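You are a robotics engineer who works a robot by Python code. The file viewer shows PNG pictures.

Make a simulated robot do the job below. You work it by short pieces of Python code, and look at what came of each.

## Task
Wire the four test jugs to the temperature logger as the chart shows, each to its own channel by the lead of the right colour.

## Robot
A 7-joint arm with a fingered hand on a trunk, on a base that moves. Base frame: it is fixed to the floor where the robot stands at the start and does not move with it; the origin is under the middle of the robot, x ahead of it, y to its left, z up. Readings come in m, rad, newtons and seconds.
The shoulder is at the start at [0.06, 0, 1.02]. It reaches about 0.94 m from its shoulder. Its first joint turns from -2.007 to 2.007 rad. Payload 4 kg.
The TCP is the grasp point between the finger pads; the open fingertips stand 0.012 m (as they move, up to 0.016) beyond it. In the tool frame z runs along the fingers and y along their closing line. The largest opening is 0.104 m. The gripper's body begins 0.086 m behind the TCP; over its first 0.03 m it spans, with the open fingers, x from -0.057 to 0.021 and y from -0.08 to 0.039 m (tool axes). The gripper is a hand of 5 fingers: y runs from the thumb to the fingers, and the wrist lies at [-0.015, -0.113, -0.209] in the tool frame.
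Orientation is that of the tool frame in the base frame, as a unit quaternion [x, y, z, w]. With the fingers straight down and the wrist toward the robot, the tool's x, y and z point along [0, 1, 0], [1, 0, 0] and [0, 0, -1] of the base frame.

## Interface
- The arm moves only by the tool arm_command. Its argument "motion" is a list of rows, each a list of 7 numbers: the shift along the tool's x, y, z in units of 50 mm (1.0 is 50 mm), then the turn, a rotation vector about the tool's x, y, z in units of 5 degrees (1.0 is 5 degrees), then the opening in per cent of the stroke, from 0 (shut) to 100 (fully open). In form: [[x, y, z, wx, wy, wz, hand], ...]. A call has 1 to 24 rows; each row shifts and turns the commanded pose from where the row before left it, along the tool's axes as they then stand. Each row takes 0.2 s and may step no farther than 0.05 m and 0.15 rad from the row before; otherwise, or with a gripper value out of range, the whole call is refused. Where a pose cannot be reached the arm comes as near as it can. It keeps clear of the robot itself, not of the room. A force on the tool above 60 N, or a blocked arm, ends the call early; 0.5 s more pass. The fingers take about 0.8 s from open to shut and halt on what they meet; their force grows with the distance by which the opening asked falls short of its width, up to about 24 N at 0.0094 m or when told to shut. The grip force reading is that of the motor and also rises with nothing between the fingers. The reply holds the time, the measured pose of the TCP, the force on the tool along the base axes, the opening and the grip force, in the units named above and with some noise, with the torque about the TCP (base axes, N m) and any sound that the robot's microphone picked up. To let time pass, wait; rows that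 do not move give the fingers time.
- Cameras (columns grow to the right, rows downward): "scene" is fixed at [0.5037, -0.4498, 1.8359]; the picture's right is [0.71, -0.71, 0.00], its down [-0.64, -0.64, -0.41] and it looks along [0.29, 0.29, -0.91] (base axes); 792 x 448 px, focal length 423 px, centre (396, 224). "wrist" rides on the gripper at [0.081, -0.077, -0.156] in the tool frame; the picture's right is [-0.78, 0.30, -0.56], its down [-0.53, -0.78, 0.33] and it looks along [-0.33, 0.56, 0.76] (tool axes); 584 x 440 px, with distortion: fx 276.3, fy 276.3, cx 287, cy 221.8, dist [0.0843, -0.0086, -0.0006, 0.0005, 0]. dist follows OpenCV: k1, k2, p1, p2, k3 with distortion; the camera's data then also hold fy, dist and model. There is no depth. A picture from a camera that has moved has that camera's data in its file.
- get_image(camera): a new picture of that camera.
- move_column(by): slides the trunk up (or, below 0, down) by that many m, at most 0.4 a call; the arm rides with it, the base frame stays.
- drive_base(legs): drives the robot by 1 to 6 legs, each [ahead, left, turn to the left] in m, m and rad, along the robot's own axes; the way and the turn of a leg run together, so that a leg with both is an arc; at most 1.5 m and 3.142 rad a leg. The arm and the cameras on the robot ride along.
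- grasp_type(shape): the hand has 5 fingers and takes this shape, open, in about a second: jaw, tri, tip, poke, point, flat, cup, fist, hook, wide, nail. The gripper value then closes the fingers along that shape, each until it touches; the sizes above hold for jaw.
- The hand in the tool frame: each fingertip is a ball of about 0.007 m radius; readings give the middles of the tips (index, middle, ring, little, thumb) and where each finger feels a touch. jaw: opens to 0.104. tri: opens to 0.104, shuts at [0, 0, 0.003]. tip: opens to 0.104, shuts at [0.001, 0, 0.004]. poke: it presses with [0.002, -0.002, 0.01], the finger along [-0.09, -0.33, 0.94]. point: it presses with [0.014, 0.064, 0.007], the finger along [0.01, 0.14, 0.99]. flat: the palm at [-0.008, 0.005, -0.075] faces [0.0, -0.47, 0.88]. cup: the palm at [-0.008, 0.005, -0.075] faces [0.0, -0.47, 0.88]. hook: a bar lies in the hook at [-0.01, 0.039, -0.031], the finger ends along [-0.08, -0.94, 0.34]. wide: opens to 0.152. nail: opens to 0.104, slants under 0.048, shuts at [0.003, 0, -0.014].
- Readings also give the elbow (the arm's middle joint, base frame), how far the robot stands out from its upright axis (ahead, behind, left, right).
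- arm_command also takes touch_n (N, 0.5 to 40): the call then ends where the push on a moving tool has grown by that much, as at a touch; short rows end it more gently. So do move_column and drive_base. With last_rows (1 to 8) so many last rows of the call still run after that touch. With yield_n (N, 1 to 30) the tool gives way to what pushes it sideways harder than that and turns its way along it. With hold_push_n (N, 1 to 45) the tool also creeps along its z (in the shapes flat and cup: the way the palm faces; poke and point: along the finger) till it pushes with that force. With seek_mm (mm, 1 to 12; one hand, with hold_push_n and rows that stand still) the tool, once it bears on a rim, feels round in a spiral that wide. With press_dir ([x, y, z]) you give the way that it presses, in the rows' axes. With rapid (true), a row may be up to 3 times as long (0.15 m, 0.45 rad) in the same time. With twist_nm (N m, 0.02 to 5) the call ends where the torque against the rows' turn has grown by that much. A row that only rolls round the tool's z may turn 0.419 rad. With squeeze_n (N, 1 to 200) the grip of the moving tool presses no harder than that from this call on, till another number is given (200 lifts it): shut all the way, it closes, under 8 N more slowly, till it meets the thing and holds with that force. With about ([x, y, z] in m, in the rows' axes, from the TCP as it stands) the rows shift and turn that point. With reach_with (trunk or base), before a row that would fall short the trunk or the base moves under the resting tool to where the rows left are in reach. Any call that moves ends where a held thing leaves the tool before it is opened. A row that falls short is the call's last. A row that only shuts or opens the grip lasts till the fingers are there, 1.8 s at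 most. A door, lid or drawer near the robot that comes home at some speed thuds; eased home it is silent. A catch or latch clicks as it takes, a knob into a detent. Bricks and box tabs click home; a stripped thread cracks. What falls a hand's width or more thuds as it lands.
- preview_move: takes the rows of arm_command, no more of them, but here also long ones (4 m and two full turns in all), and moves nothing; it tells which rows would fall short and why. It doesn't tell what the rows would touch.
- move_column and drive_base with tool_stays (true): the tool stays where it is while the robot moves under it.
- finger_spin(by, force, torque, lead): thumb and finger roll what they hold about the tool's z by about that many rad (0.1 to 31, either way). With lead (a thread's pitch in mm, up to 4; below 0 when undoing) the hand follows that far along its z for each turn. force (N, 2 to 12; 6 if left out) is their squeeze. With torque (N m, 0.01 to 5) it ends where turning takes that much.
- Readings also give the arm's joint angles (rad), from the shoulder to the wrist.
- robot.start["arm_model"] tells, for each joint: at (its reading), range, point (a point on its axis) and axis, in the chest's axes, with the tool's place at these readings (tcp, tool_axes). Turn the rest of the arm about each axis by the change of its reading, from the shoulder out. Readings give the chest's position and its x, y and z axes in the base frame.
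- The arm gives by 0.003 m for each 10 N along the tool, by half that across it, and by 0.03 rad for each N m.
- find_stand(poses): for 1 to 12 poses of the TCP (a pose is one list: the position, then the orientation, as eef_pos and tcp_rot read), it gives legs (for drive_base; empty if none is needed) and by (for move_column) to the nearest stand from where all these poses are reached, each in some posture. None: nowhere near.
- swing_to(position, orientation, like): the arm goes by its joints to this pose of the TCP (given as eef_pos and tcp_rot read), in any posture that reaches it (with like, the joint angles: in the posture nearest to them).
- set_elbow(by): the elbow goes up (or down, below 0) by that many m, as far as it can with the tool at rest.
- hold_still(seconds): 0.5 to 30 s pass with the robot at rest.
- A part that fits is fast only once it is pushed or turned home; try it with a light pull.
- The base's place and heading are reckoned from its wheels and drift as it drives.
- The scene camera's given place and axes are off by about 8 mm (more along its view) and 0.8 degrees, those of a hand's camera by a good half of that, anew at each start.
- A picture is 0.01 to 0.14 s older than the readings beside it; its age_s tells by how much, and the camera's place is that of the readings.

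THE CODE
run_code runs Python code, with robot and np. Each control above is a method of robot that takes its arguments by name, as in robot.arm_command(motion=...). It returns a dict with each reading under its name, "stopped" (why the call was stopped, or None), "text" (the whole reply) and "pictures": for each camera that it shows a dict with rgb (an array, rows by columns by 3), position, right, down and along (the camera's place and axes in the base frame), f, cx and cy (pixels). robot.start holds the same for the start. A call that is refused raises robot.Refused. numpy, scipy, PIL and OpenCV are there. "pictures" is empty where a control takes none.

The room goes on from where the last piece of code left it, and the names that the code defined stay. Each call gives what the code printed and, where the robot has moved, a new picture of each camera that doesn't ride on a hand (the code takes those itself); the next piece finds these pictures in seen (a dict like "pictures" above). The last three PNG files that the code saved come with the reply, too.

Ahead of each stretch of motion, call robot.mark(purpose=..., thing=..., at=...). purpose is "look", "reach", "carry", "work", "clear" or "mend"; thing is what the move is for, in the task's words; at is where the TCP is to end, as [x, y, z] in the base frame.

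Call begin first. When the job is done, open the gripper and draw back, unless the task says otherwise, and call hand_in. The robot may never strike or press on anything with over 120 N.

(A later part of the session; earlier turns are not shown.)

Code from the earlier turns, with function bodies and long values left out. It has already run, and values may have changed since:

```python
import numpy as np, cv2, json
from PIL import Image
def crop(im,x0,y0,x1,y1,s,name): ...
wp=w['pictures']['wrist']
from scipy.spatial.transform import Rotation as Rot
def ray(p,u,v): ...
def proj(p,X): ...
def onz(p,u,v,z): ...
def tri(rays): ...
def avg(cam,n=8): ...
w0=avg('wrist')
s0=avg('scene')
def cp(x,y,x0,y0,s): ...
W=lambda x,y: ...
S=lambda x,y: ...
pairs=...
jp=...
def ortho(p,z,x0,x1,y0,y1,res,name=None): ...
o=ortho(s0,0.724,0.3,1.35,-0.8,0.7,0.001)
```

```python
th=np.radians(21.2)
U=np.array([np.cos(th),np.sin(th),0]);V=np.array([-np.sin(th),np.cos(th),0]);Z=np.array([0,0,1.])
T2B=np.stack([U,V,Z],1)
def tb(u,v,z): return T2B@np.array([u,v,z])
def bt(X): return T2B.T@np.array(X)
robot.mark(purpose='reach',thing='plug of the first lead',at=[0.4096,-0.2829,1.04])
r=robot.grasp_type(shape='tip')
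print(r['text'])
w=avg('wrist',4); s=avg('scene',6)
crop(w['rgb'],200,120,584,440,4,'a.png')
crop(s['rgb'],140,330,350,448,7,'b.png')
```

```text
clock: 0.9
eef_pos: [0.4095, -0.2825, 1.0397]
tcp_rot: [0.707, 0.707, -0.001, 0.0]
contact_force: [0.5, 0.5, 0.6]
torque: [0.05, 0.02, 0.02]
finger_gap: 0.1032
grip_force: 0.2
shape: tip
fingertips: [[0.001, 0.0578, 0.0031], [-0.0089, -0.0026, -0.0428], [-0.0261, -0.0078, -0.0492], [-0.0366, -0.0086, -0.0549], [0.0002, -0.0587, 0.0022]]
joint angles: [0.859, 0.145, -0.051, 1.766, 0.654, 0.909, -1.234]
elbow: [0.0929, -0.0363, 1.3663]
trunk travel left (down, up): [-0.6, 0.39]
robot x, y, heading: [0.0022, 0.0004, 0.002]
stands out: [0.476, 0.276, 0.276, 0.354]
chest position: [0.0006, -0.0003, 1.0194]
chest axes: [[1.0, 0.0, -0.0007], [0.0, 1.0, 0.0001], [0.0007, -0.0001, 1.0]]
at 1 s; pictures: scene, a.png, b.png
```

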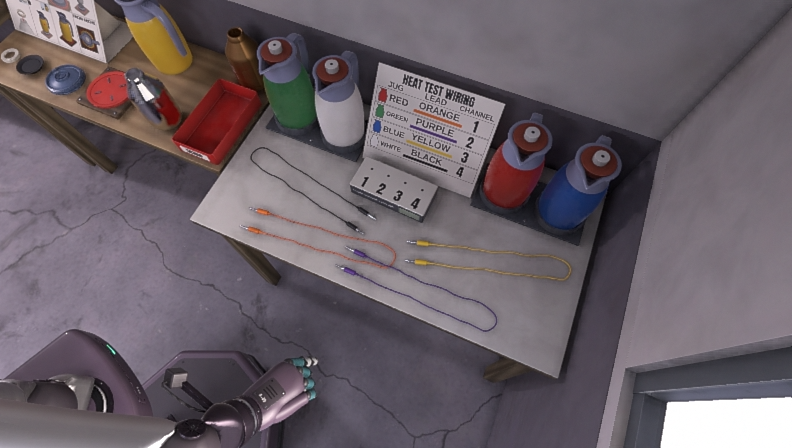

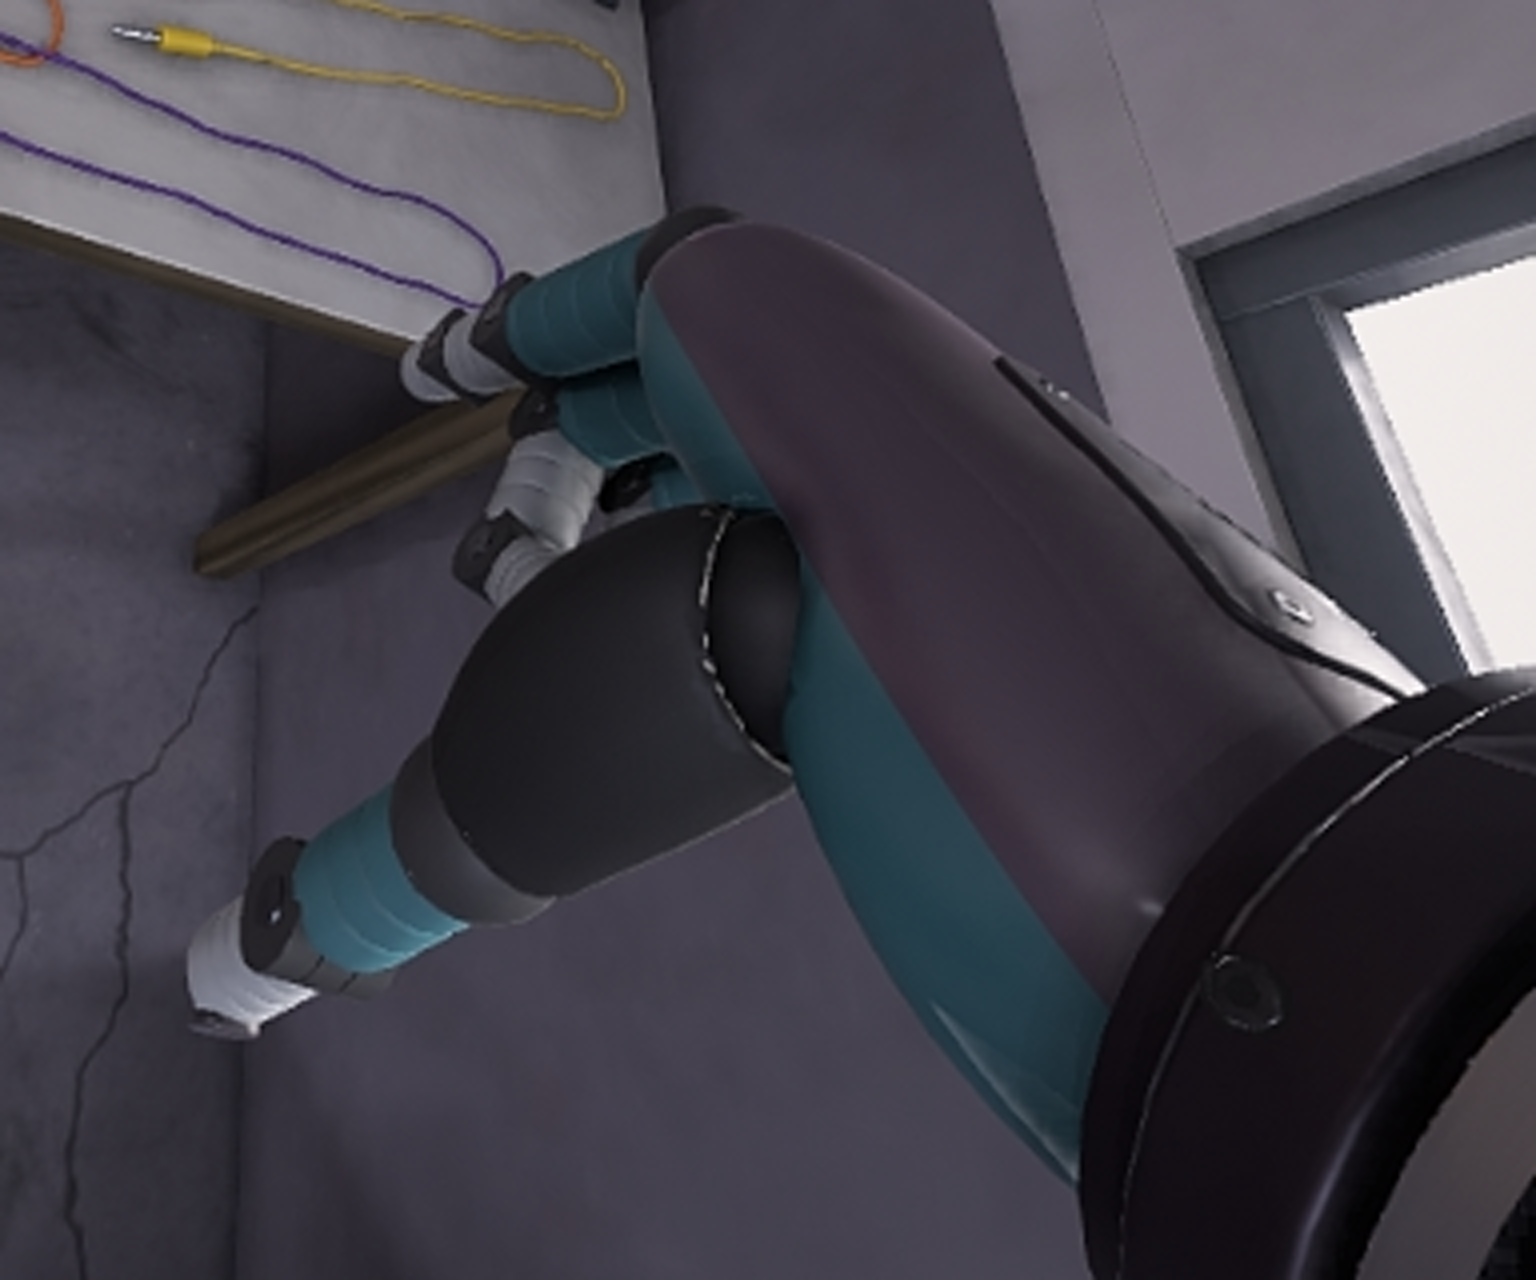

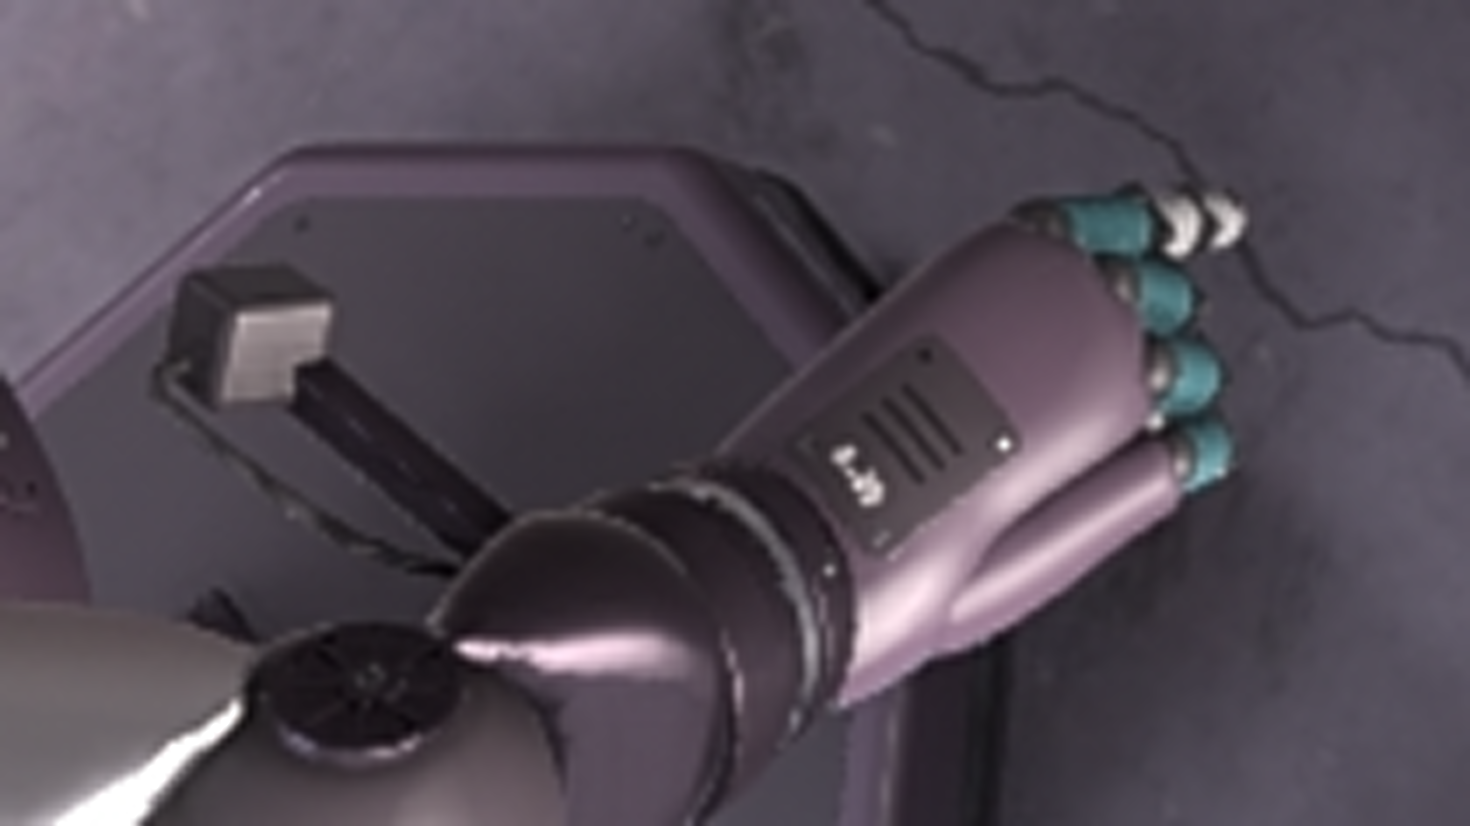

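```python
from scipy.optimize import least_squares
AM=robot.start['arm_model']
q0=np.array(AM['at']);PT=np.array(AM['point']);AX=np.array(AM['axis']);AX/=np.linalg.norm(AX,axis=1)[:,None];RG=np.array(AM['range'])
R0=Rot.from_matrix(np.array(AM['tool_axes']).T).as_matrix();P0=np.array(AM['tcp'])
def fk(q,full=False):
    R=np.eye(3);t=np.zeros(3);pts=[];axs=[]
    for i in range(7):
        pts.append(R@PT[i]+t);axs.append(R@AX[i])
        Ri=Rot.from_rotvec(AX[i]*(q[i]-q0[i])).as_matrix()
        t=t+R@(PT[i]-Ri@PT[i]);R=R@Ri
    if full: return R@P0+t,R@R0,np.array(pts),np.array(axs)
    return R@P0+t,R@R0
def ik(p,R,qi,n=80,bias=0.05):
    q=np.array(qi,float);mid=RG.mean(1);half=(RG[:,1]-RG[:,0])/2
    for it in range(n):
        pp,RR,pts,axs=fk(q,True)
        e=np.r_[p-pp,0.3*Rot.from_matrix(R@RR.T).as_rotvec()]
        J=np.vstack([np.cross(axs,pp-pts).T,0.3*axs.T])
        Jp=J.T@np.linalg.inv(J@J.T+1e-4*np.eye(6))
        g=-((q-mid)/half)**3/half
        dq=Jp@e+(np.eye(7)-Jp@J)@g*bias*(1 if it<n-10 else 0)*4
        m=np.abs(dq).max()
        if m>.25:dq*=.25/m
        q=np.clip(q+dq,RG[:,0],RG[:,1])
    return q,np.linalg.norm(e)
# grasp frame: pin direction d (horizontal), a>0: pin on the index side, a<0: on the little finger's side
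def Rgrasp(d,a):
    d=np.array([d[0],d[1],0.]);d/=np.linalg.norm(d);s=np.sign(a);a=np.radians(abs(a))
    z=np.sin(a)*d-np.cos(a)*Z; x=s*(np.cos(a)*d+np.sin(a)*Z)
    return np.stack([x,np.cross(z,x),z],1)
# insertion frame: heading of the fingers (deg, table frame)
def Rins(head,a):
    h=np.cos(np.radians(head))*U+np.sin(np.radians(head))*V;s=np.sign(a);a=np.radians(abs(a))
    z=np.cos(a)*h-np.sin(a)*Z; x=s*(-np.sin(a)*h-np.cos(a)*Z)
    return np.stack([x,np.cross(z,x),z],1)
def dirt(deg): return np.cos(np.radians(deg))*U+np.sin(np.radians(deg))*V
poses={'pu2':(tb(.586,-.342,.73),Rgrasp(dirt(90),36)),'pu1':(tb(.644,-.344,.73),Rgrasp(dirt(90),36)),
'ye1':(tb(.744,-.493,.73),Rgrasp(dirt(104),36)),'or1':(tb(.651,-.022,.73),Rgrasp(dirt(96),36)),'or2':(tb(.586,-.032,.73),Rgrasp(dirt(96),36)),
'bl':(tb(.712,-.287,.73),Rgrasp(dirt(-102),-45)),
'c1':(tb(.882,-.275,.785),Rins(-20,36)),'c3':(tb(.882,-.381,.785),Rins(-20,36)),'c4':(tb(.882,-.435,.785),Rins(30,-45)),
'green':(tb(.995,.05,1.03),Rins(0,36)),'white':(tb(.995,-.118,1.03),Rins(60,-45)),'red':(tb(.995,-.65,1.03),Rins(-60,36)),'blue':(tb(.995,-.815,1.03),Rins(-70,36))}
def test(ub,vb,hd,zc):
    Rb=Rot.from_euler('z',th+np.radians(hd)).as_matrix();pb=tb(ub,vb,zc)
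    for k,(p,R) in poses.items():
        q=q0.copy();pl=Rb.T@(p-pb);Rl=Rb.T@R
        pa,Ra=fk(q);rv=Rot.from_matrix(Rl@Ra.T).as_rotvec()
        for s in np.linspace(0,1,6)[1:]:
            q,e=ik(pa+(pl-pa)*s,Rot.from_rotvec(rv*s).as_matrix()@Ra,q,n=25 if s<1 else 60)
        pts=fk(q,True)[2]
        print(k,np.round(q,2),'%.4f'%e,'elbow',np.round(bt(Rb@pts[3]+pb),2),'wrist',np.round(bt(Rb@pts[5]+pb),2))
test(.22,-.36,0,1.1)
print(robot.find_stand(poses=[list(p)+list(Rot.from_matrix(R).as_quat()) for k,(p,R) in poses.items() if k!='pu1']))
```

```text
pu2 [ 0.44  1.21 -0.08  2.23  2.15  1.08 -2.53] 0.0000 elbow [ 0.58 -0.5   1.22] wrist [ 0.47 -0.48  0.89]
pu1 [ 0.41  1.17 -0.03  2.1   2.13  0.95 -2.38] 0.0000 elbow [ 0.57 -0.49  1.24] wrist [ 0.53 -0.48  0.89]
ye1 [ 0.86  1.29  0.3   1.43  0.91  0.76 -1.57] 0.0000 elbow [ 0.5  -0.61  1.2 ] wrist [ 0.67 -0.65  0.89]
or1 [-1.02  1.24 -0.41  1.95  2.86  0.91 -1.76] 0.0215 elbow [ 0.45 -0.08  1.21] wrist [ 0.55 -0.17  0.89]
or2 [-1.    1.2  -0.27  2.12  2.86  1.03 -1.95] 0.0769 elbow [ 0.45 -0.08  1.23] wrist [ 0.49 -0.18  0.89]
bl [-1.37  1.68 -1.03  1.67  0.49  0.5   0.55] 0.0000 elbow [ 0.35 -0.02  1.06] wrist [ 0.63 -0.13  0.89]
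c1 [-0.91  1.64 -1.09  1.74  2.86  1.13 -3.  ] 0.0319 elbow [ 0.49 -0.08  1.08] wrist [ 0.69 -0.33  0.92]
c3 [-0.68  1.72 -1.16  1.72  2.86  1.35 -3.  ] 0.0235 elbow [ 0.55 -0.14  1.05] wrist [ 0.69 -0.43  0.92]
c4 [-0.72  1.67 -1.12  1.75  2.86  0.72 -0.51] 0.0103 elbow [ 0.54 -0.13  1.06] wrist [ 0.69 -0.42  0.92]
green [-0.35  1.05  0.32  0.88  0.32  0.21 -1.82] 0.0000 elbow [ 0.56 -0.26  1.28] wrist [ 0.83 -0.06  1.17]
white [-0.45  0.84 -0.26  1.26  0.73  0.12  0.48] 0.0000 elbow [ 0.51 -0.25  1.33] wrist [ 0.82 -0.2   1.17]
red [ 0.45  0.87  0.14  1.19  0.1   0.01 -1.38] 0.0000 elbow [ 0.52 -0.48  1.33] wrist [ 0.82 -0.57  1.17]
blue [ 0.58  1.11  0.06  0.72  0.19  0.24 -1.42] 0.0000 elbow [ 0.54 -0.53  1.26] wrist [ 0.83 -0.7   1.17]
{'stopped': None, 'text': 'legs: [[0.45, -0.225, 0.0]]\nby: 0.2', 'legs': [[0.45, -0.225, 0.0]], 'by': 0.2, 'pictures': {}}
at 1 s; pictures: scene
```

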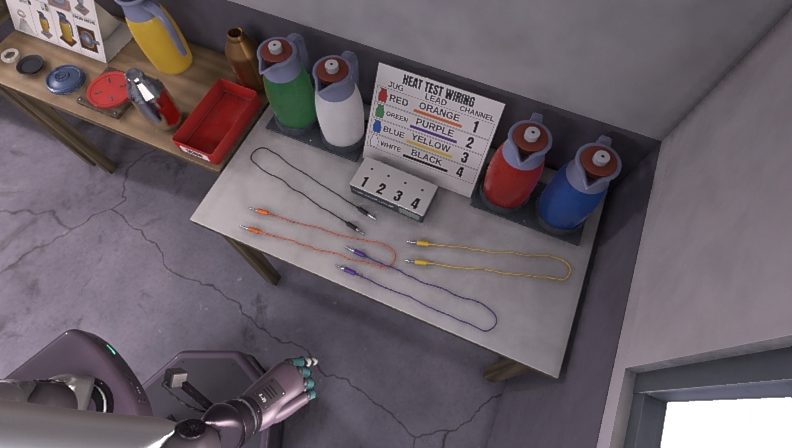

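```python
def test(ub,vb,hd,zc):
    Rb=Rot.from_euler('z',th+np.radians(hd)).as_matrix();pb=tb(ub,vb,zc)
    qs=np.array([0,1.0,0,1.7,0,-0.9,0.])
    for k,(p,R) in poses.items():
        q=qs.copy();pl=Rb.T@(p-pb);Rl=Rb.T@R
        pa,Ra=fk(q);rv=Rot.from_matrix(Rl@Ra.T).as_rotvec()
        for s in np.linspace(0,1,6)[1:]:
            q,e=ik(pa+(pl-pa)*s,Rot.from_rotvec(rv*s).as_matrix()@Ra,q,n=20 if s<1 else 40,bias=0.02)
        pts=fk(q,True)[2]
        print(k,np.round(q,2),'%.4f'%e,'elbow',np.round(bt(Rb@pts[3]+pb),2),'wrist',np.round(bt(Rb@pts[5]+pb),2))
print(fk(np.array([0,1.0,0,1.7,0,-0.9,0.])))
for zc in (1.12,1.22): print(zc);test(.235,-.37,0,zc)
```

```text
(array([ 0.7247,  0.015 , -0.2144]), array([[ 0.0002,  0.767 ,  0.6417],
       [ 1.    , -0.    , -0.0003],
       [-0.0002,  0.6417, -0.767 ]]))
1.12
pu2 [ 0.57  1.29  0.02  2.22 -0.97 -1.03  0.46] 0.0000 elbow [ 0.58 -0.55  1.22] wrist [ 0.47 -0.48  0.89]
pu1 [ 0.55  1.25  0.1   2.1  -0.98 -0.88  0.58] 0.0000 elbow [ 0.58 -0.54  1.23] wrist [ 0.53 -0.48  0.89]
ye1 [ 0.59  1.3  -0.08  1.47 -1.79 -0.98  1.35] 0.0000 elbow [ 0.57 -0.56  1.21] wrist [ 0.67 -0.65  0.89]
or1 [-0.22  1.32  0.44  1.92 -0.03 -0.84  0.31] 0.0000 elbow [ 0.62 -0.29  1.21] wrist [ 0.55 -0.17  0.89]
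or2 [-0.28  1.35  0.44  2.07  0.01 -1.04  0.3 ] 0.0000 elbow [ 0.62 -0.28  1.2 ] wrist [ 0.49 -0.18  0.89]
bl [-0.62  1.25  0.    1.66  1.74 -0.99 -1.31] 0.0000 elbow [ 0.56 -0.18  1.23] wrist [ 0.63 -0.13  0.89]
c1 [-0.38  1.2  -0.32  1.75 -0.32 -0.95 -0.76] 0.0000 elbow [ 0.6  -0.25  1.25] wrist [ 0.69 -0.33  0.92]
c3 [-0.16  1.21 -0.37  1.74 -0.56 -1.05 -0.7 ] 0.0000 elbow [ 0.62 -0.32  1.24] wrist [ 0.69 -0.43  0.92]
c4 [ 0.36  1.18  0.29  1.77  0.25 -0.81  0.65] 0.0000 elbow [ 0.6  -0.48  1.25] wrist [ 0.69 -0.42  0.92]
green [-0.16  1.17  0.86  0.95 -1.2   0.24 -0.73] 0.0000 elbow [ 0.61 -0.32  1.26] wrist [ 0.83 -0.06  1.17]
white [-0.47  0.84 -0.25  1.32  1.01  0.05  0.21] 0.0000 elbow [ 0.53 -0.25  1.35] wrist [ 0.82 -0.2   1.17]
red [ 0.31  0.85 -0.09  1.29 -0.88 -0.12 -0.26] 0.0000 elbow [ 0.54 -0.45  1.35] wrist [ 0.82 -0.57  1.17]
blue [ 0.81  1.14  0.64  0.87 -1.22  0.25 -0.48] 0.0000 elbow [ 0.51 -0.6   1.27] wrist [ 0.83 -0.7   1.17]
1.22
pu2 [ 0.52  1.6  -0.01  1.96 -0.94 -1.09  0.45] 0.0000 elbow [ 0.6  -0.54  1.21] wrist [ 0.47 -0.48  0.89]
pu1 [ 0.5   1.55  0.05  1.85 -0.96 -0.95  0.56] 0.0000 elbow [ 0.6  -0.54  1.23] wrist [ 0.53 -0.48  0.89]
ye1 [ 0.56  1.58 -0.13  1.23 -1.69 -1.    1.29] 0.0000 elbow [ 0.59 -0.55  1.22] wrist [ 0.67 -0.65  0.89]
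or1 [-0.23  1.61  0.41  1.69 -0.15 -0.87  0.31] 0.0000 elbow [ 0.63 -0.29  1.21] wrist [ 0.55 -0.17  0.89]
or2 [-0.27  1.65  0.41  1.83 -0.12 -1.06  0.29] 0.0000 elbow [ 0.63 -0.28  1.19] wrist [ 0.49 -0.18  0.89]
bl [-0.58  1.54  0.05  1.43  1.66 -1.03 -1.24] 0.0000 elbow [ 0.59 -0.18  1.23] wrist [ 0.63 -0.13  0.89]
c1 [-0.38  1.48 -0.31  1.55 -0.22 -1.01 -0.78] 0.0000 elbow [ 0.62 -0.24  1.25] wrist [ 0.69 -0.33  0.92]
c3 [-0.16  1.5  -0.37  1.54 -0.45 -1.11 -0.73] 0.0000 elbow [ 0.64 -0.31  1.25] wrist [ 0.69 -0.43  0.92]
c4 [ 0.36  1.47  0.28  1.57  0.16 -0.88  0.67] 0.0000 elbow [ 0.62 -0.49  1.26] wrist [ 0.69 -0.42  0.92]
green [-0.34  1.22  0.39  0.94 -1.26 -0.05 -0.35] 0.0000 elbow [ 0.6  -0.26  1.34] wrist [ 0.83 -0.06  1.17]
white [-0.2   1.02  0.19  1.32  0.72 -0.22  0.22] 0.0000 elbow [ 0.59 -0.31  1.4 ] wrist [ 0.82 -0.2   1.17]
red [ 0.15  1.06 -0.36  1.28 -0.56 -0.33 -0.35] 0.0000 elbow [ 0.6  -0.41  1.39] wrist [ 0.82 -0.57  1.17]
blue [ 0.57  1.23  0.04  0.86 -1.17 -0.06 -0.06] 0.0000 elbow [ 0.57 -0.55  1.34] wrist [ 0.83 -0.7   1.17]
at 1 s; pictures: none, as the robot has not moved
```

```python
LOG=[]   # all pictures with the readings beside them
last=r
def snap(tag,n=5,scene=False):
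    w=avg('wrist',n); w['tag']=tag; w['r']={k:v for k,v in last.items() if k not in('pictures','text')}
    LOG.append(w); return w
w0['tag']='start'; LOG.append(w0)
robot.mark(purpose='reach',thing='the table with the leads and the logger',at=[0.41,-0.283,1.24])
last=robot.move_column(by=0.2)
w1=snap('raised')
robot.mark(purpose='reach',thing='the table with the leads and the logger',at=[0.837,-0.376,1.24])
last=robot.drive_base(legs=[[0.301,-0.322,0.368]])
print(last['text'])
w2=snap('stand')
crop(w1['rgb'],0,0,584,440,2,'a.png');crop(w2['rgb'],0,0,584,440,2,'b.png')
```

```text
clock: 6.7
eef_pos: [0.8459, -0.3645, 1.2412]
tcp_rot: [0.559, 0.829, 0.0, 0.0]
contact_force: [0.2, -0.2, -0.7]
torque: [0.0, -0.02, 0.01]
finger_gap: 0.104
grip_force: 0.1
shape: tip
fingertips: [[-0.0005, 0.0574, 0.0027], [-0.009, -0.0035, -0.0476], [-0.0245, -0.0069, -0.0547], [-0.0358, -0.0082, -0.0619], [0.0001, -0.0595, 0.0021]]
joint angles: [0.859, 0.143, -0.051, 1.761, 0.651, 0.916, -1.229]
elbow: [0.4607, -0.2534, 1.5673]
trunk travel left (down, up): [-0.798, 0.192]
robot x, y, heading: [0.3589, -0.2546, 0.381]
stands out: [0.476, 0.276, 0.276, 0.353]
chest position: [0.3618, -0.2528, 1.2175]
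chest axes: [[0.9279, 0.3727, -0.0002], [-0.3727, 0.9279, -0.0004], [0.0, 0.0004, 1.0]]
at 7 s; pictures: scene, a.png, b.png
```

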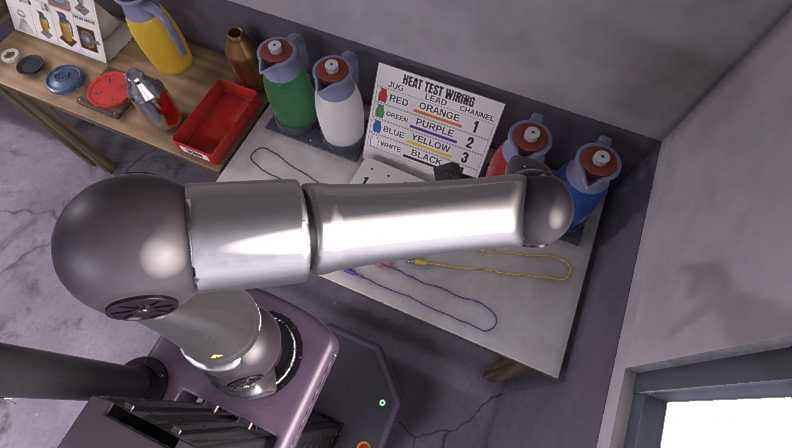

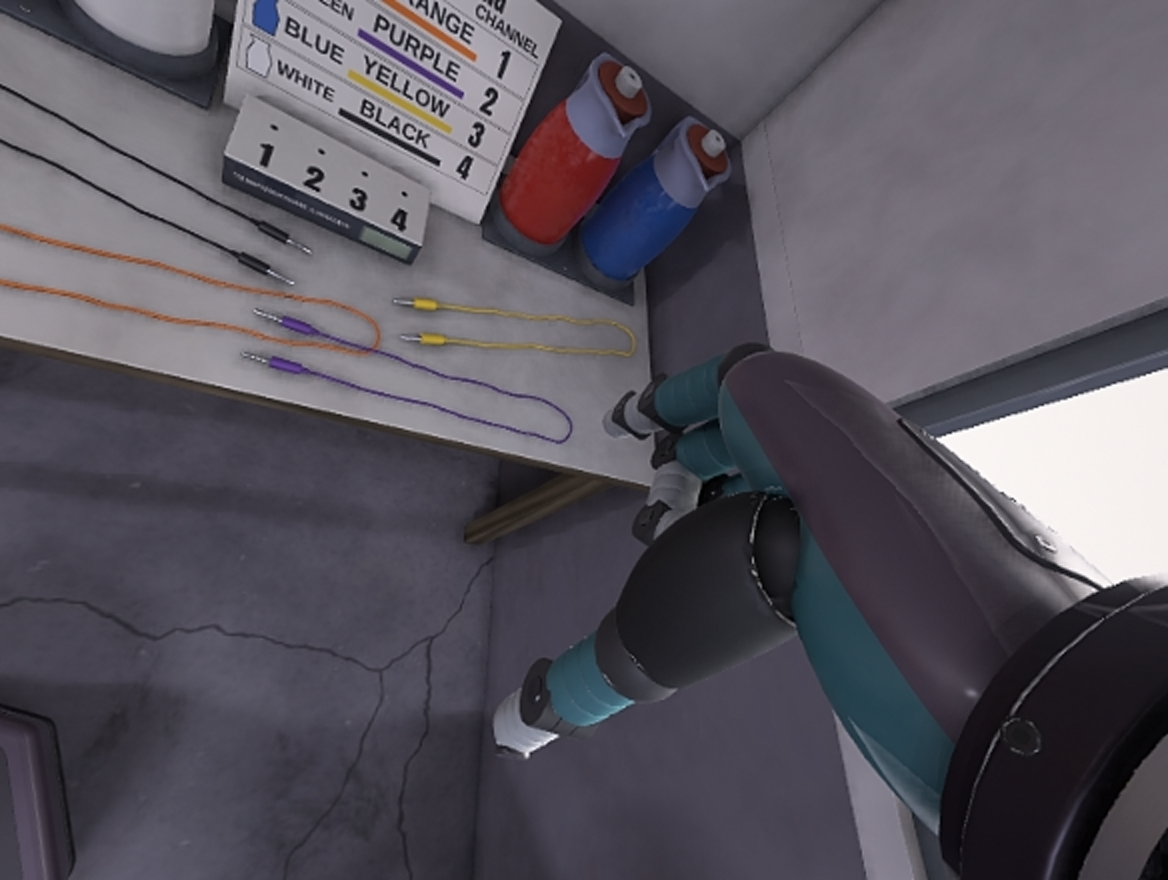

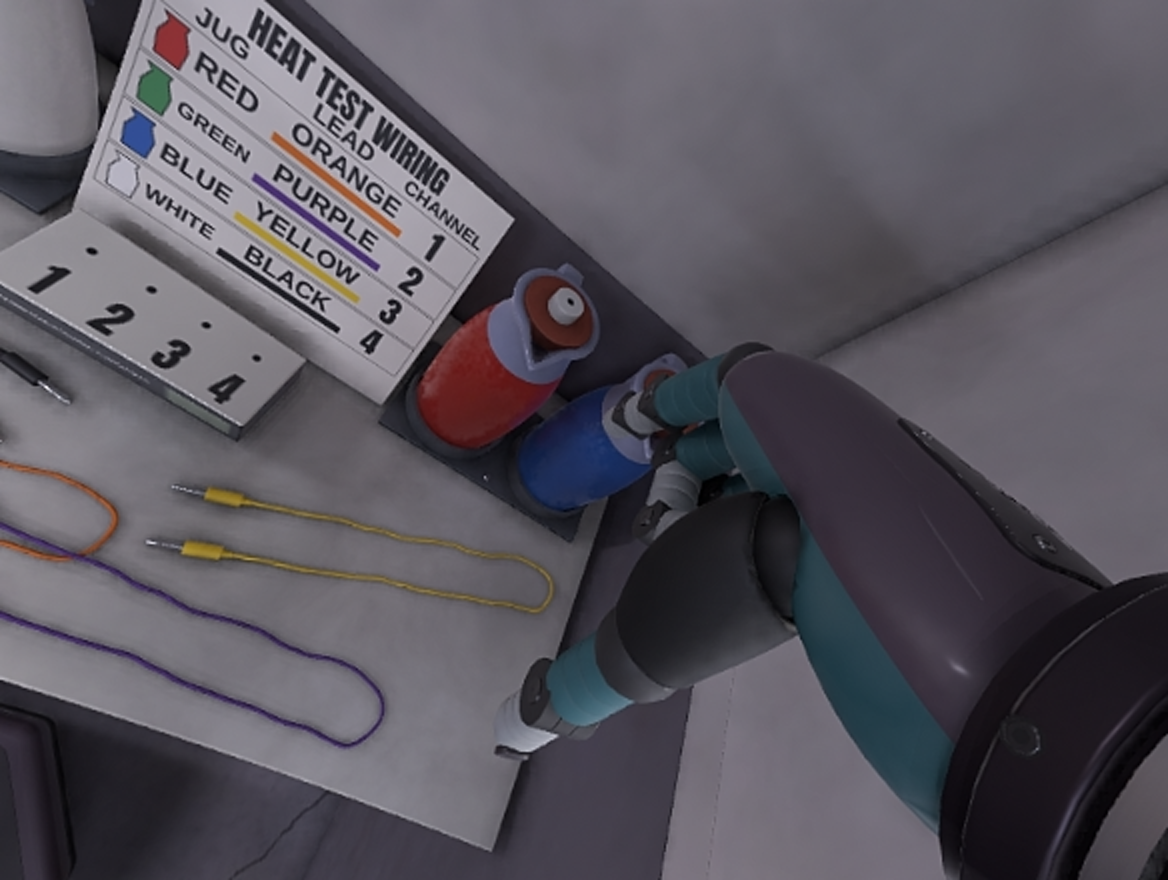

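```python
def dark(p,u,v,r=4):
    g=p['rgb'].astype(float).mean(2)
    for it in range(3):
        x0,y0=int(round(u)),int(round(v)); 
        P=g[y0-r:y0+r+1,x0-r:x0+r+1]; yy,xx=np.mgrid[y0-r:y0+r+1,x0-r:x0+r+1]
        m=(xx-u)**2+(yy-v)**2<=r*r+1
        bg=np.percentile(P[m],70); wgt=np.clip(bg-P-0.25*(bg-P[m].min()),0,None)*m
        u,v=(wgt*xx).sum()/wgt.sum(),(wgt*yy).sum()/wgt.sum()
    return (u,v)
def pose(r): return np.array(r['eef_pos']),Rot.from_quat(r['tcp_rot']).as_matrix()
s0['tag']='scene';s0['kind']='scene';w0['kind']=w1['kind']='pre'
OBS=[]
def ob(p,name,uv,sig=0.3): OBS.append((p,name,np.array(uv,float),sig))
for n,a in zip(('h1','h2','h3','h4'),((470,188),(635,259),(802,329),(973,401))): ob(s0,n,dark(s0,*S(*a)))
for n,a in zip(('h2','h3','h4'),((397,29),(527,116),(644,194))): ob(w0,n,dark(w0,*W(*a)))
H=lambda x,y:cp(x,y,0,0,2)
for n,a in zip(('h1','h2','h3','h4'),((274,127),(321,151),(364,174),(404,194))): ob(w1,n,dark(w1,*H(*a)))
for n,a in zip(('h1','h2','h3','h4'),((91,251),(151,289),(206,325),(257,357))): ob(w2,n,dark(w2,*H(*a)))
for n,a in jp.items(): ob(s0,n,dark(s0,*a,r=3))
ob(w2,'red',dark(w2,*H(570,300),r=3))
def up(p,u,v,h=20,s=12,marks=()):
    x0,y0=int(u)-h,int(v)-h
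    P=cv2.copyMakeBorder(p['rgb'],200,200,200,200,cv2.BORDER_CONSTANT)[y0+200:y0+200+2*h,x0+200:x0+200+2*h]
    c=cv2.resize(P,None,fx=s,fy=s,interpolation=cv2.INTER_CUBIC)
    for m in marks: cv2.drawMarker(c,(int((m[0]-x0+.5)*s),int((m[1]-y0+.5)*s)),(255,0,0),cv2.MARKER_CROSS,9,1)
    cv2.putText(c,'%d,%d x%d'%(x0,y0,s),(3,14),0,.5,(0,255,0))
    return c
Image.fromarray(np.vstack([np.hstack([up(w1,315,39),up(w1,357,72),up(w2,285,150)]),np.hstack([up(w2,106,247,30,8),up(w2,94,274,30,8),up(w0,421,12)])])).save('a.png')
for o in OBS: print(o[0]['tag'],o[1],o[2])
```

```text
scene h1 [371.5057 168.4814]
scene h2 [388.0237 175.452 ]
scene h3 [404.776  182.4835]
scene h4 [421.8342 189.5822]
start h2 [178.6666   5.5114]
start h3 [204.8701  22.9707]
start h4 [228.3482  38.4654]
raised h1 [136.6795  63.3047]
raised h2 [160.2836  75.4216]
raised h3 [181.969   86.5344]
raised h4 [201.7028  96.5267]
stand h1 [ 45.4494 125.1268]
stand h2 [ 75.2887 144.4135]
stand h3 [102.6611 162.1338]
stand h4 [127.8416 178.674 ]
scene green [274.0264  44.3945]
scene white [330.9988  63.5069]
scene red [532.6911 131.6246]
scene blue [602.3381 155.6984]
stand red [284.8732 150.4792]
at 7 s; pictures: a.png
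```

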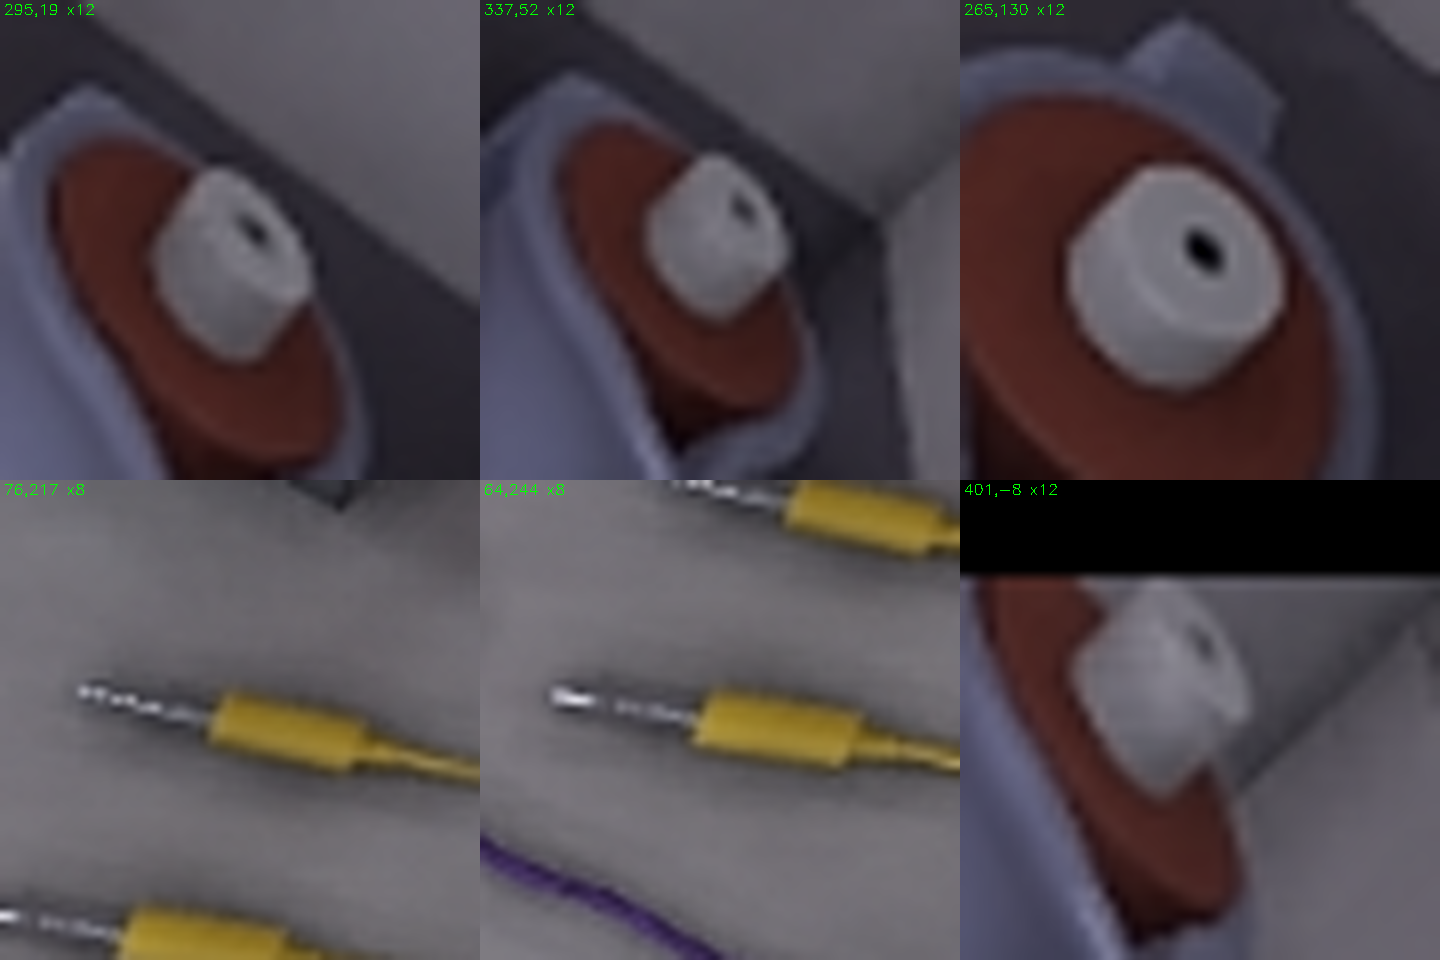

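```python
ob(w1,'red',cp(254,232,295,19,12),.4);ob(w1,'blue',cp(743-480,209,337,52,12),.4);ob(w0,'blue',cp(1203-960,643-480,401,-8,12),.5)
ob(w2,'ye1',cp(287,733-480,76,217,8),.5);ob(w2,'ye2',cp(777-480,728-480,64,244,8),.5)
for k in ('bl1','bl2','pu1','pu2','ye1','ye2'):
    ob(w0,k,W(*pairs[k][0]),.5);ob(s0,k,S(*pairs[k][1]),.4)
for k,a in {'bl1':(273,232),'bl2':(253,263),'pu1':(296,325),'pu2':(286,365),'ye1':(424,304),'ye2':(432,339)}.items(): ob(w1,k,H(*a),.6)
def camR(p): return Rot.from_matrix(np.stack([p['right'],p['down'],p['along']],1)).as_matrix()
CAL=np.zeros(15);PTS={}
def fixcam(p,c=None,extra=None):
    c=CAL if c is None else c
    R=camR(p);t=np.array(p['position'],float)
    if p.get('kind')=='scene' or 'dist' not in p:
        t=t+R@c[6:9];R=R@Rot.from_rotvec(c[9:12]).as_matrix()
    else:
        t=t+R@c[0:3];R=R@Rot.from_rotvec(c[3:6]).as_matrix()
    if p.get('kind') in('scene','pre') or 'dist' not in p:
        Rz=Rot.from_rotvec([0,0,c[14]]).as_matrix();o=np.array([.36,-.25,0]);t=Rz@(t-o)+o+np.r_[c[12:14],0];R=Rz@R
    if extra is not None:
        t=t+extra[:3];R=Rot.from_rotvec(extra[3:]).as_matrix()@R
    q=dict(p);q.update(position=t,right=R[:,0],down=R[:,1],along=R[:,2]);return q
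EXTRA=[]  # functions (c,pts)->residuals
def bundle(verbose=True):
    global CAL,PTS
    names=sorted({o[1] for o in OBS});views=[]
    for o in OBS:
        if not any(o[0] is v for v in views): views.append(o[0])
    vi=[[i for i,v in enumerate(views) if v is o[0]][0] for o in OBS]
    X0=[]
    for n in names:
        rs=[ray(fixcam(o[0]),*o[2]) for o in OBS if o[1]==n]
        X0.append(PTS[n] if n in PTS else tri(rs)[0] if len(rs)>1 else rs[0][0]+rs[0][1]*(1.012-rs[0][0][2])/rs[0][1][2])
    sg=np.array([.003,.003,.004,.005,.005,.005,.006,.006,.01,.009,.009,.009,.004,.004,.006])
    def un(x): return x[:15],dict(zip(names,x[15:15+3*len(names)].reshape(-1,3))),x[15+3*len(names):].reshape(-1,6)
    def f(x):
        c,P,E=un(x);cams=[fixcam(v,c,e) for v,e in zip(views,E)]
        res=[(proj(cams[i],P[o[1]])-o[2])/o[3] for o,i in zip(OBS,vi)]
        res.append(c/sg);res.append((E/np.array([.0003]*3+[.0008]*3)).ravel())
        res.append([(P[a][2]-P['red'][2])/.0005 for a in('green','white','blue')])
        res.append([(P[a][2]-P['h2'][2])/.0002 for a in('h1','h3','h4')])
        res.append((P['h1']+P['h3']-2*P['h2'])/.0002);res.append((P['h2']+P['h4']-2*P['h3'])/.0002)
        res.append([(P[a][2]-P['ye1'][2])/.0005 for a in('ye2','bl1','bl2','pu2')])
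        for g in EXTRA: res.append(g(c,P))
        return np.concatenate([np.ravel(a) for a in res])
    x0=np.r_[CAL,np.ravel(X0),np.zeros(6*len(views))]
    s=least_squares(f,x0,x_scale=.001,loss='soft_l1',f_scale=2,max_nfev=15)
    CAL,PTS,E=un(s.x);sd=np.sqrt(np.diag(np.linalg.inv(s.jac.T@s.jac)))
    if verbose:
        print('cal',CAL,'\nsd',sd[:15])
        for i,n in enumerate(names): print(n,PTS[n],'table',bt(PTS[n]),'sd',sd[15+3*i:18+3*i])
        r=f(s.x)[:2*len(OBS)].reshape(-1,2)
        print('rms',np.sqrt((r**2).mean()),[(o[0]['tag'],o[1],np.round(a*o[3],1)) for o,a in zip(OBS,r) if np.abs(a).max()>2])
bundle()
c2=fixcam(w2);z=PTS['ye1'][2]
for n,a in {'tip':(78,690),'front':(217,719),'rear':(358,748)}.items(): print(n,onz(c2,*cp(a[0],a[1]-480,76,217,8),z))
```

```text
cal [-0.0045 -0.0018 -0.0046  0.0012 -0.003  -0.0007  0.0008  0.0014 -0.0025
  0.0008  0.0009  0.0001  0.0009 -0.0046 -0.0015] 
sd [0.0038 0.003  0.0045 0.0037 0.0034 0.0038 0.0052 0.0049 0.0055 0.0048
 0.0051 0.0048 0.0029 0.0029 0.0032]
bl1 [ 0.8249 -0.0014  0.7212] table [ 0.7686 -0.2996  0.7212] sd [0.0049 0.0044 0.006 ]
bl2 [ 0.7694 -0.0112  0.7211] table [ 0.7133 -0.2887  0.7211] sd [0.0047 0.0043 0.006 ]
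blue [ 1.2273 -0.4071  1.0142] table [ 0.997  -0.8234  1.0142] sd [0.006  0.0043 0.0059]
green [0.9145 0.4099 1.0135] table [1.0008 0.0514 1.0135] sd [0.0053 0.0072 0.0059]
h1 [0.9354 0.0675 0.7586] table [ 0.8965 -0.2753  0.7586] sd [0.0046 0.0043 0.0059]
h2 [0.953  0.0159 0.7586] table [ 0.8942 -0.3298  0.7586] sd [0.0046 0.0042 0.0059]
h3 [ 0.9705 -0.0358  0.7586] table [ 0.8919 -0.3844  0.7586] sd [0.0046 0.0041 0.0059]
h4 [ 0.988  -0.0875  0.7586] table [ 0.8895 -0.4389  0.7586] sd [0.0046 0.004  0.0059]
pu1 [ 0.7247 -0.0889  0.7285] table [ 0.6435 -0.345   0.7285] sd [0.0052 0.0042 0.007 ]
pu2 [ 0.6719 -0.1078  0.7246] table [ 0.5874 -0.3434  0.7246] sd [0.0047 0.0042 0.0063]
red [ 1.1699 -0.2532  1.014 ] table [ 0.9991 -0.6591  1.014 ] sd [0.005  0.0039 0.0059]
white [0.9763 0.2518 1.0136] table [ 1.0012 -0.1183  1.0136] sd [0.005  0.006  0.0059]
ye1 [ 0.8803 -0.1922  0.7209] table [ 0.7512 -0.4976  0.7209] sd [0.0046 0.004  0.006 ]
ye2 [ 0.8365 -0.2269  0.7171] table [ 0.6978 -0.514   0.7171] sd [0.0045 0.004  0.006 ]
rms 1.5554372133556191 [('scene', 'h1', array([ 1.4, -0.2])), ('scene', 'h2', array([ 1.3, -0.2])), ('scene', 'h3', array([ 1.2, -0.2])), ('scene', 'h4', array([ 1.1, -0.2])), ('scene', 'green', array([-0.8, -0.3])), ('scene', 'white', array([-0.8, -0.4])), ('scene', 'blue', array([-1.1,  0.5])), ('start', 'blue', array([ 1.2, -0.6])), ('scene', 'bl1', array([-0.1,  1.3])), ('scene', 'bl2', array([-0.2,  0.9])), ('scene', 'pu1', array([-1.1,  0.4])), ('start', 'ye1', array([ 1. , -1.4])), ('scene', 'ye2', array([ 0.9, -0.8]))]
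tip [ 0.856  -0.159   0.7209]
front [ 0.8738 -0.1818  0.7209]
rear [ 0.8931 -0.2063  0.7209]
at 7 s; pictures: none, as the robot has not moved
```

```python
import inspect
_ls=least_squares
def least_squares(f,x0,**k):
    if k.get('loss')=='soft_l1': return _ls(f,x0,x_scale=.001,method='lm')
    return _ls(f,x0,**k)
bundle()
```

```text
cal [-0.0006 -0.0007 -0.0007 -0.001  -0.0024 -0.0004  0.0029  0.0005  0.0014
 -0.0011  0.0077  0.0023  0.0027 -0.0023 -0.0039] 
sd [0.0028 0.0028 0.0037 0.0035 0.003  0.0036 0.0049 0.0046 0.0045 0.0045
 0.0046 0.0045 0.0027 0.0025 0.0027]
bl1 [ 0.8405 -0.0014  0.7071] table [ 0.7832 -0.3052  0.7071] sd [0.0039 0.0039 0.005 ]
bl2 [ 0.7836 -0.0112  0.707 ] table [ 0.7265 -0.2939  0.707 ] sd [0.0038 0.0038 0.005 ]
blue [ 1.2416 -0.4152  1.0067] table [ 1.0075 -0.8362  1.0067] sd [0.0047 0.0038 0.0049]
green [0.9276 0.4021 1.0068] table [1.0102 0.0395 1.0068] sd [0.0044 0.0061 0.0049]
h1 [0.942  0.0629 0.7547] table [ 0.901  -0.282   0.7547] sd [0.0038 0.0039 0.005 ]
h2 [0.9595 0.0111 0.7547] table [ 0.8985 -0.3367  0.7547] sd [0.0038 0.0037 0.005 ]
h3 [ 0.977  -0.0408  0.7547] table [ 0.8961 -0.3913  0.7547] sd [0.0037 0.0036 0.005 ]
h4 [ 0.9944 -0.0927  0.7547] table [ 0.8936 -0.446   0.7547] sd [0.0038 0.0036 0.005 ]
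pu1 [ 0.7404 -0.0894  0.708 ] table [ 0.658  -0.3512  0.708 ] sd [0.004  0.0037 0.0056]
pu2 [ 0.6856 -0.1087  0.7071] table [ 0.5999 -0.3493  0.7071] sd [0.0037 0.0036 0.005 ]
red [ 1.1826 -0.2584  1.0068] table [ 1.0092 -0.6685  1.0068] sd [0.0041 0.0035 0.0049]
white [0.9888 0.2446 1.0068] table [ 1.0103 -0.1295  1.0068] sd [0.0041 0.0051 0.0049]
ye1 [ 0.8894 -0.1965  0.7071] table [ 0.7582 -0.5048  0.7071] sd [0.0038 0.0036 0.005 ]
ye2 [ 0.8439 -0.2316  0.7071] table [ 0.7031 -0.5211  0.7071] sd [0.0037 0.0035 0.005 ]
rms 0.2932422162321364 []
at 7 s; pictures: none, as the robot has not moved
```

```python
from scipy.interpolate import CubicSpline, PchipInterpolator
from scipy.spatial.transform import RotationSpline
def mkrows(wps,start=None,o0=None,step=0.042,ang=0.12,ease=True,nmin=2):
    # wps: list of (p,R,opening); a smooth path from start through them
    p0,R0_=pose(last) if start is None else start
    o0=OPEN if o0 is None else o0
    Ps=np.array([p0]+[w[0] for w in wps]);Rs=Rot.from_matrix(np.array([R0_]+[w[1] for w in wps]));Os=[o0]+[w[2] for w in wps]
    d=[max(np.linalg.norm(Ps[i+1]-Ps[i])/step,(Rs[i+1]*Rs[i].inv()).magnitude()/ang,1e-3) for i in range(len(wps))]
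    t=np.r_[0,np.cumsum(d)]
    fp=PchipInterpolator(t,Ps);fo=PchipInterpolator(t,Os)
    rv=[np.zeros(3)]+[(Rs[i+1]*Rs[0].inv()).as_rotvec() for i in range(len(wps))];fr=PchipInterpolator(t,np.array(rv))
    n=max(nmin,int(np.ceil(t[-1])))
    while True:
        w=np.ones(n)
        if ease and n>=4: w[0]=w[-1]=.45
        if ease and n>=8: w[1]=w[-2]=.85
        ts=np.cumsum(w)/w.sum()*t[-1]
        rows=[];pp,RR=p0,R0_;tr=[]
        for s in ts:
            s=min(s,t[-1]);p=fp(s);R=(Rot.from_rotvec(fr(s))*Rs[0]).as_matrix()
            rows.append(list(RR.T@(p-pp)/.05)+list(np.degrees(Rot.from_matrix(RR.T@R).as_rotvec())/5)+[float(np.clip(fo(s),0,100))]);pp,RR=p,R;tr.append((p,R))
        a=np.array(rows)
        if np.linalg.norm(a[:,:3],axis=1).max()*.05<min(.0495,step*1.18) and np.radians(np.linalg.norm(a[:,3:6],axis=1).max()*5)<min(.148,ang*1.22): break
        n+=1
    return [[float(x) for x in r] for r in rows],tr
OPEN=100
def brief(r):
    p,R=pose(r)
    print('t',r['clock'],'stop',r['stopped'],'| tcp',p,'table',bt(p),'F',r['contact_force'],'T',r['torque'],'gap',r['finger_gap'],'grip',r['grip_force'],'q',r['joint angles'])
    known=('clock','eef_pos','tcp_rot','contact_force','torque','finger_gap','grip_force','shape','fingertips','joint angles','elbow','trunk travel','robot x','stands out','chest')
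    for l in r['text'].split('\n'):
        if not l.startswith(known): print('   ',l)
    print('    tips',r['fingertips'][0],r['fingertips'][4])
def send(rows,**k):
    global last,OPEN
    for i in range(0,len(rows),24):
        last=robot.arm_command(motion=rows[i:i+24],**k);OPEN=rows[i:i+24][-1][6]
        if last['stopped']: break
    brief(last);return last
def go(wps,kw={},**k):
    rows,tr=mkrows(wps,**k);r=send(rows,**kw)
    p,R=pose(r);print('    rows',len(rows),'miss mm',(p-wps[-1][0])*1000,'deg',np.degrees(Rot.from_matrix(R@wps[-1][1].T).magnitude()).round(2));return r
def simq(tr,q=None):
    q=np.array(last['joint angles']) if q is None else q
    C=np.array(last['chest axes']).T;c=np.array(last['chest position']);out=[]
    for p,R in tr:
        q,e=ik(C.T@(p-c),C.T@R,q,n=14,bias=.01);out.append((q,e))
    return out
c2=fixcam(w2);z=PTS['ye1'][2]
e={n:onz(c2,*cp(a[0],a[1]-480,76,217,8),z) for n,a in {'tip':(78,690),'front':(217,719),'rear':(358,748)}.items()};print(e)
d=e['tip']-e['rear'];d/=np.linalg.norm(d);print(np.degrees(np.arctan2(bt(d)[1],bt(d)[0])),np.linalg.norm(e['tip']-e['front']),np.linalg.norm(e['rear']-e['front']))
AL=36
Rg=Rgrasp(d,AL);pg=PTS['ye1']
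rows,tr=mkrows([(pg+Z*.07,Rg,28)])
print(len(rows),robot.preview_move(motion=rows)['text'])
for q,e_ in simq(tr): print(np.round(q,2),round(e_,4))
for hd in (-40,-60,-80,-100):
    rows2,tr2=mkrows([(pg+Z*.15+V*-.03,Rg,0),(PTS['blue']+Z*.08,Rins(hd,AL),0)],start=(pg+Z*.07,Rg))
    o=simq(tr+tr2);print(hd,len(rows2),np.round(o[-1][0],2),o[-1][1])
```

```text
{'tip': array([ 0.8619, -0.1609,  0.7071]), 'front': array([ 0.88  , -0.1842,  0.7071]), 'rear': array([ 0.8996, -0.2092,  0.7071])}
106.78236105182185 0.02945882515830698 0.03177710398383895
12 every row is in reach
fingertips at the last pose, as now bent (base frame): [[0.935, -0.16, 0.775], [0.909, -0.226, 0.81], [0.916, -0.243, 0.807], [0.924, -0.253, 0.806], [0.842, -0.233, 0.775]]
[ 0.86  0.17 -0.04  1.78  0.68  0.9  -1.26] 0.0
[ 0.85  0.24 -0.03  1.82  0.74  0.86 -1.33] 0.0
[ 0.86  0.34  0.    1.85  0.82  0.82 -1.41] 0.0
[ 0.86  0.44  0.03  1.85  0.89  0.79 -1.49] 0.0
[ 0.87  0.57  0.07  1.84  0.95  0.76 -1.56] 0.0
[ 0.88  0.7   0.11  1.81  0.99  0.74 -1.63] 0.0
[ 0.88  0.83  0.14  1.76  1.02  0.73 -1.68] 0.0
[ 0.87  0.98  0.16  1.69  1.04  0.73 -1.71] 0.0
[ 0.86  1.12  0.17  1.59  1.04  0.74 -1.73] 0.0
[ 0.84  1.27  0.18  1.47  1.02  0.78 -1.72] 0.0
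[ 0.81  1.4   0.18  1.35  1.    0.82 -1.7 ] 0.0
[ 0.8   1.47  0.18  1.28  0.99  0.85 -1.68] 0.0
-40 24 [ 0.82  1.34  0.34  0.48  0.74  0.71 -2.49] 2.5021775960300985e-16
-60 23 [ 0.75  1.21  0.28  0.75  0.69  0.26 -2.22] 4.1473193232113026e-16
-80 23 [ 0.41  1.22 -0.39  0.73  0.53  0.16 -1.3 ] 3.3591640698345215e-16
-100 24 [ 0.28  1.45 -0.99  0.43  0.28  0.52 -0.33] 3.682063243883981e-16
at 7 s; pictures: scene
```

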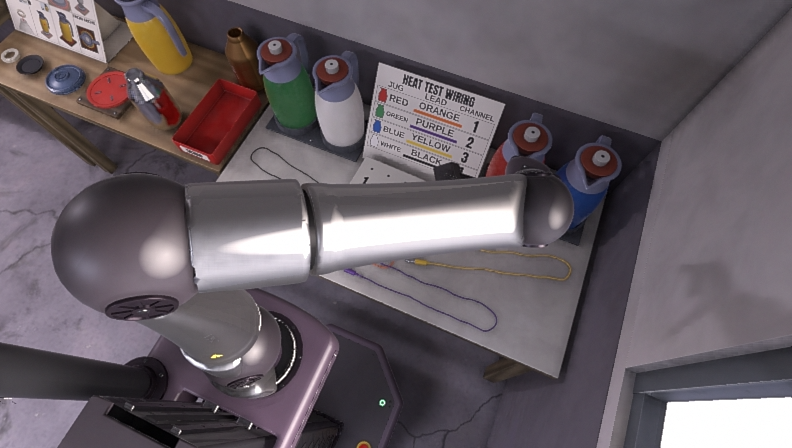

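```python
robot.mark(purpose='reach',thing='yellow lead, plug for the blue jug',at=list(map(float,pg)))
go([(pg+Z*.07,Rg,28)])
w3=snap('ye1hover',6)
crop(w3['rgb'],0,0,584,440,3,'a.png')
```

```text
t 10.4 stop None | tcp [ 0.8898 -0.1972  0.7782] table [ 0.7583 -0.5056  0.7782] F [0.5, -0.1, -0.5] T [-0.02, 0.01, -0.01] gap 0.0284 grip 0.1 q [0.808, 1.452, 0.188, 1.292, 0.986, 0.838, -1.679]
    joints allow a turn about the tool's z of: [3.142, -1.222]
    tips [0.002, 0.0205, 0.0044] [0.0003, -0.0221, 0.0034]
    rows 12 miss mm [ 0.3965 -0.7361  1.1065] deg 0.15
at 10 s; pictures: scene, a.png
```

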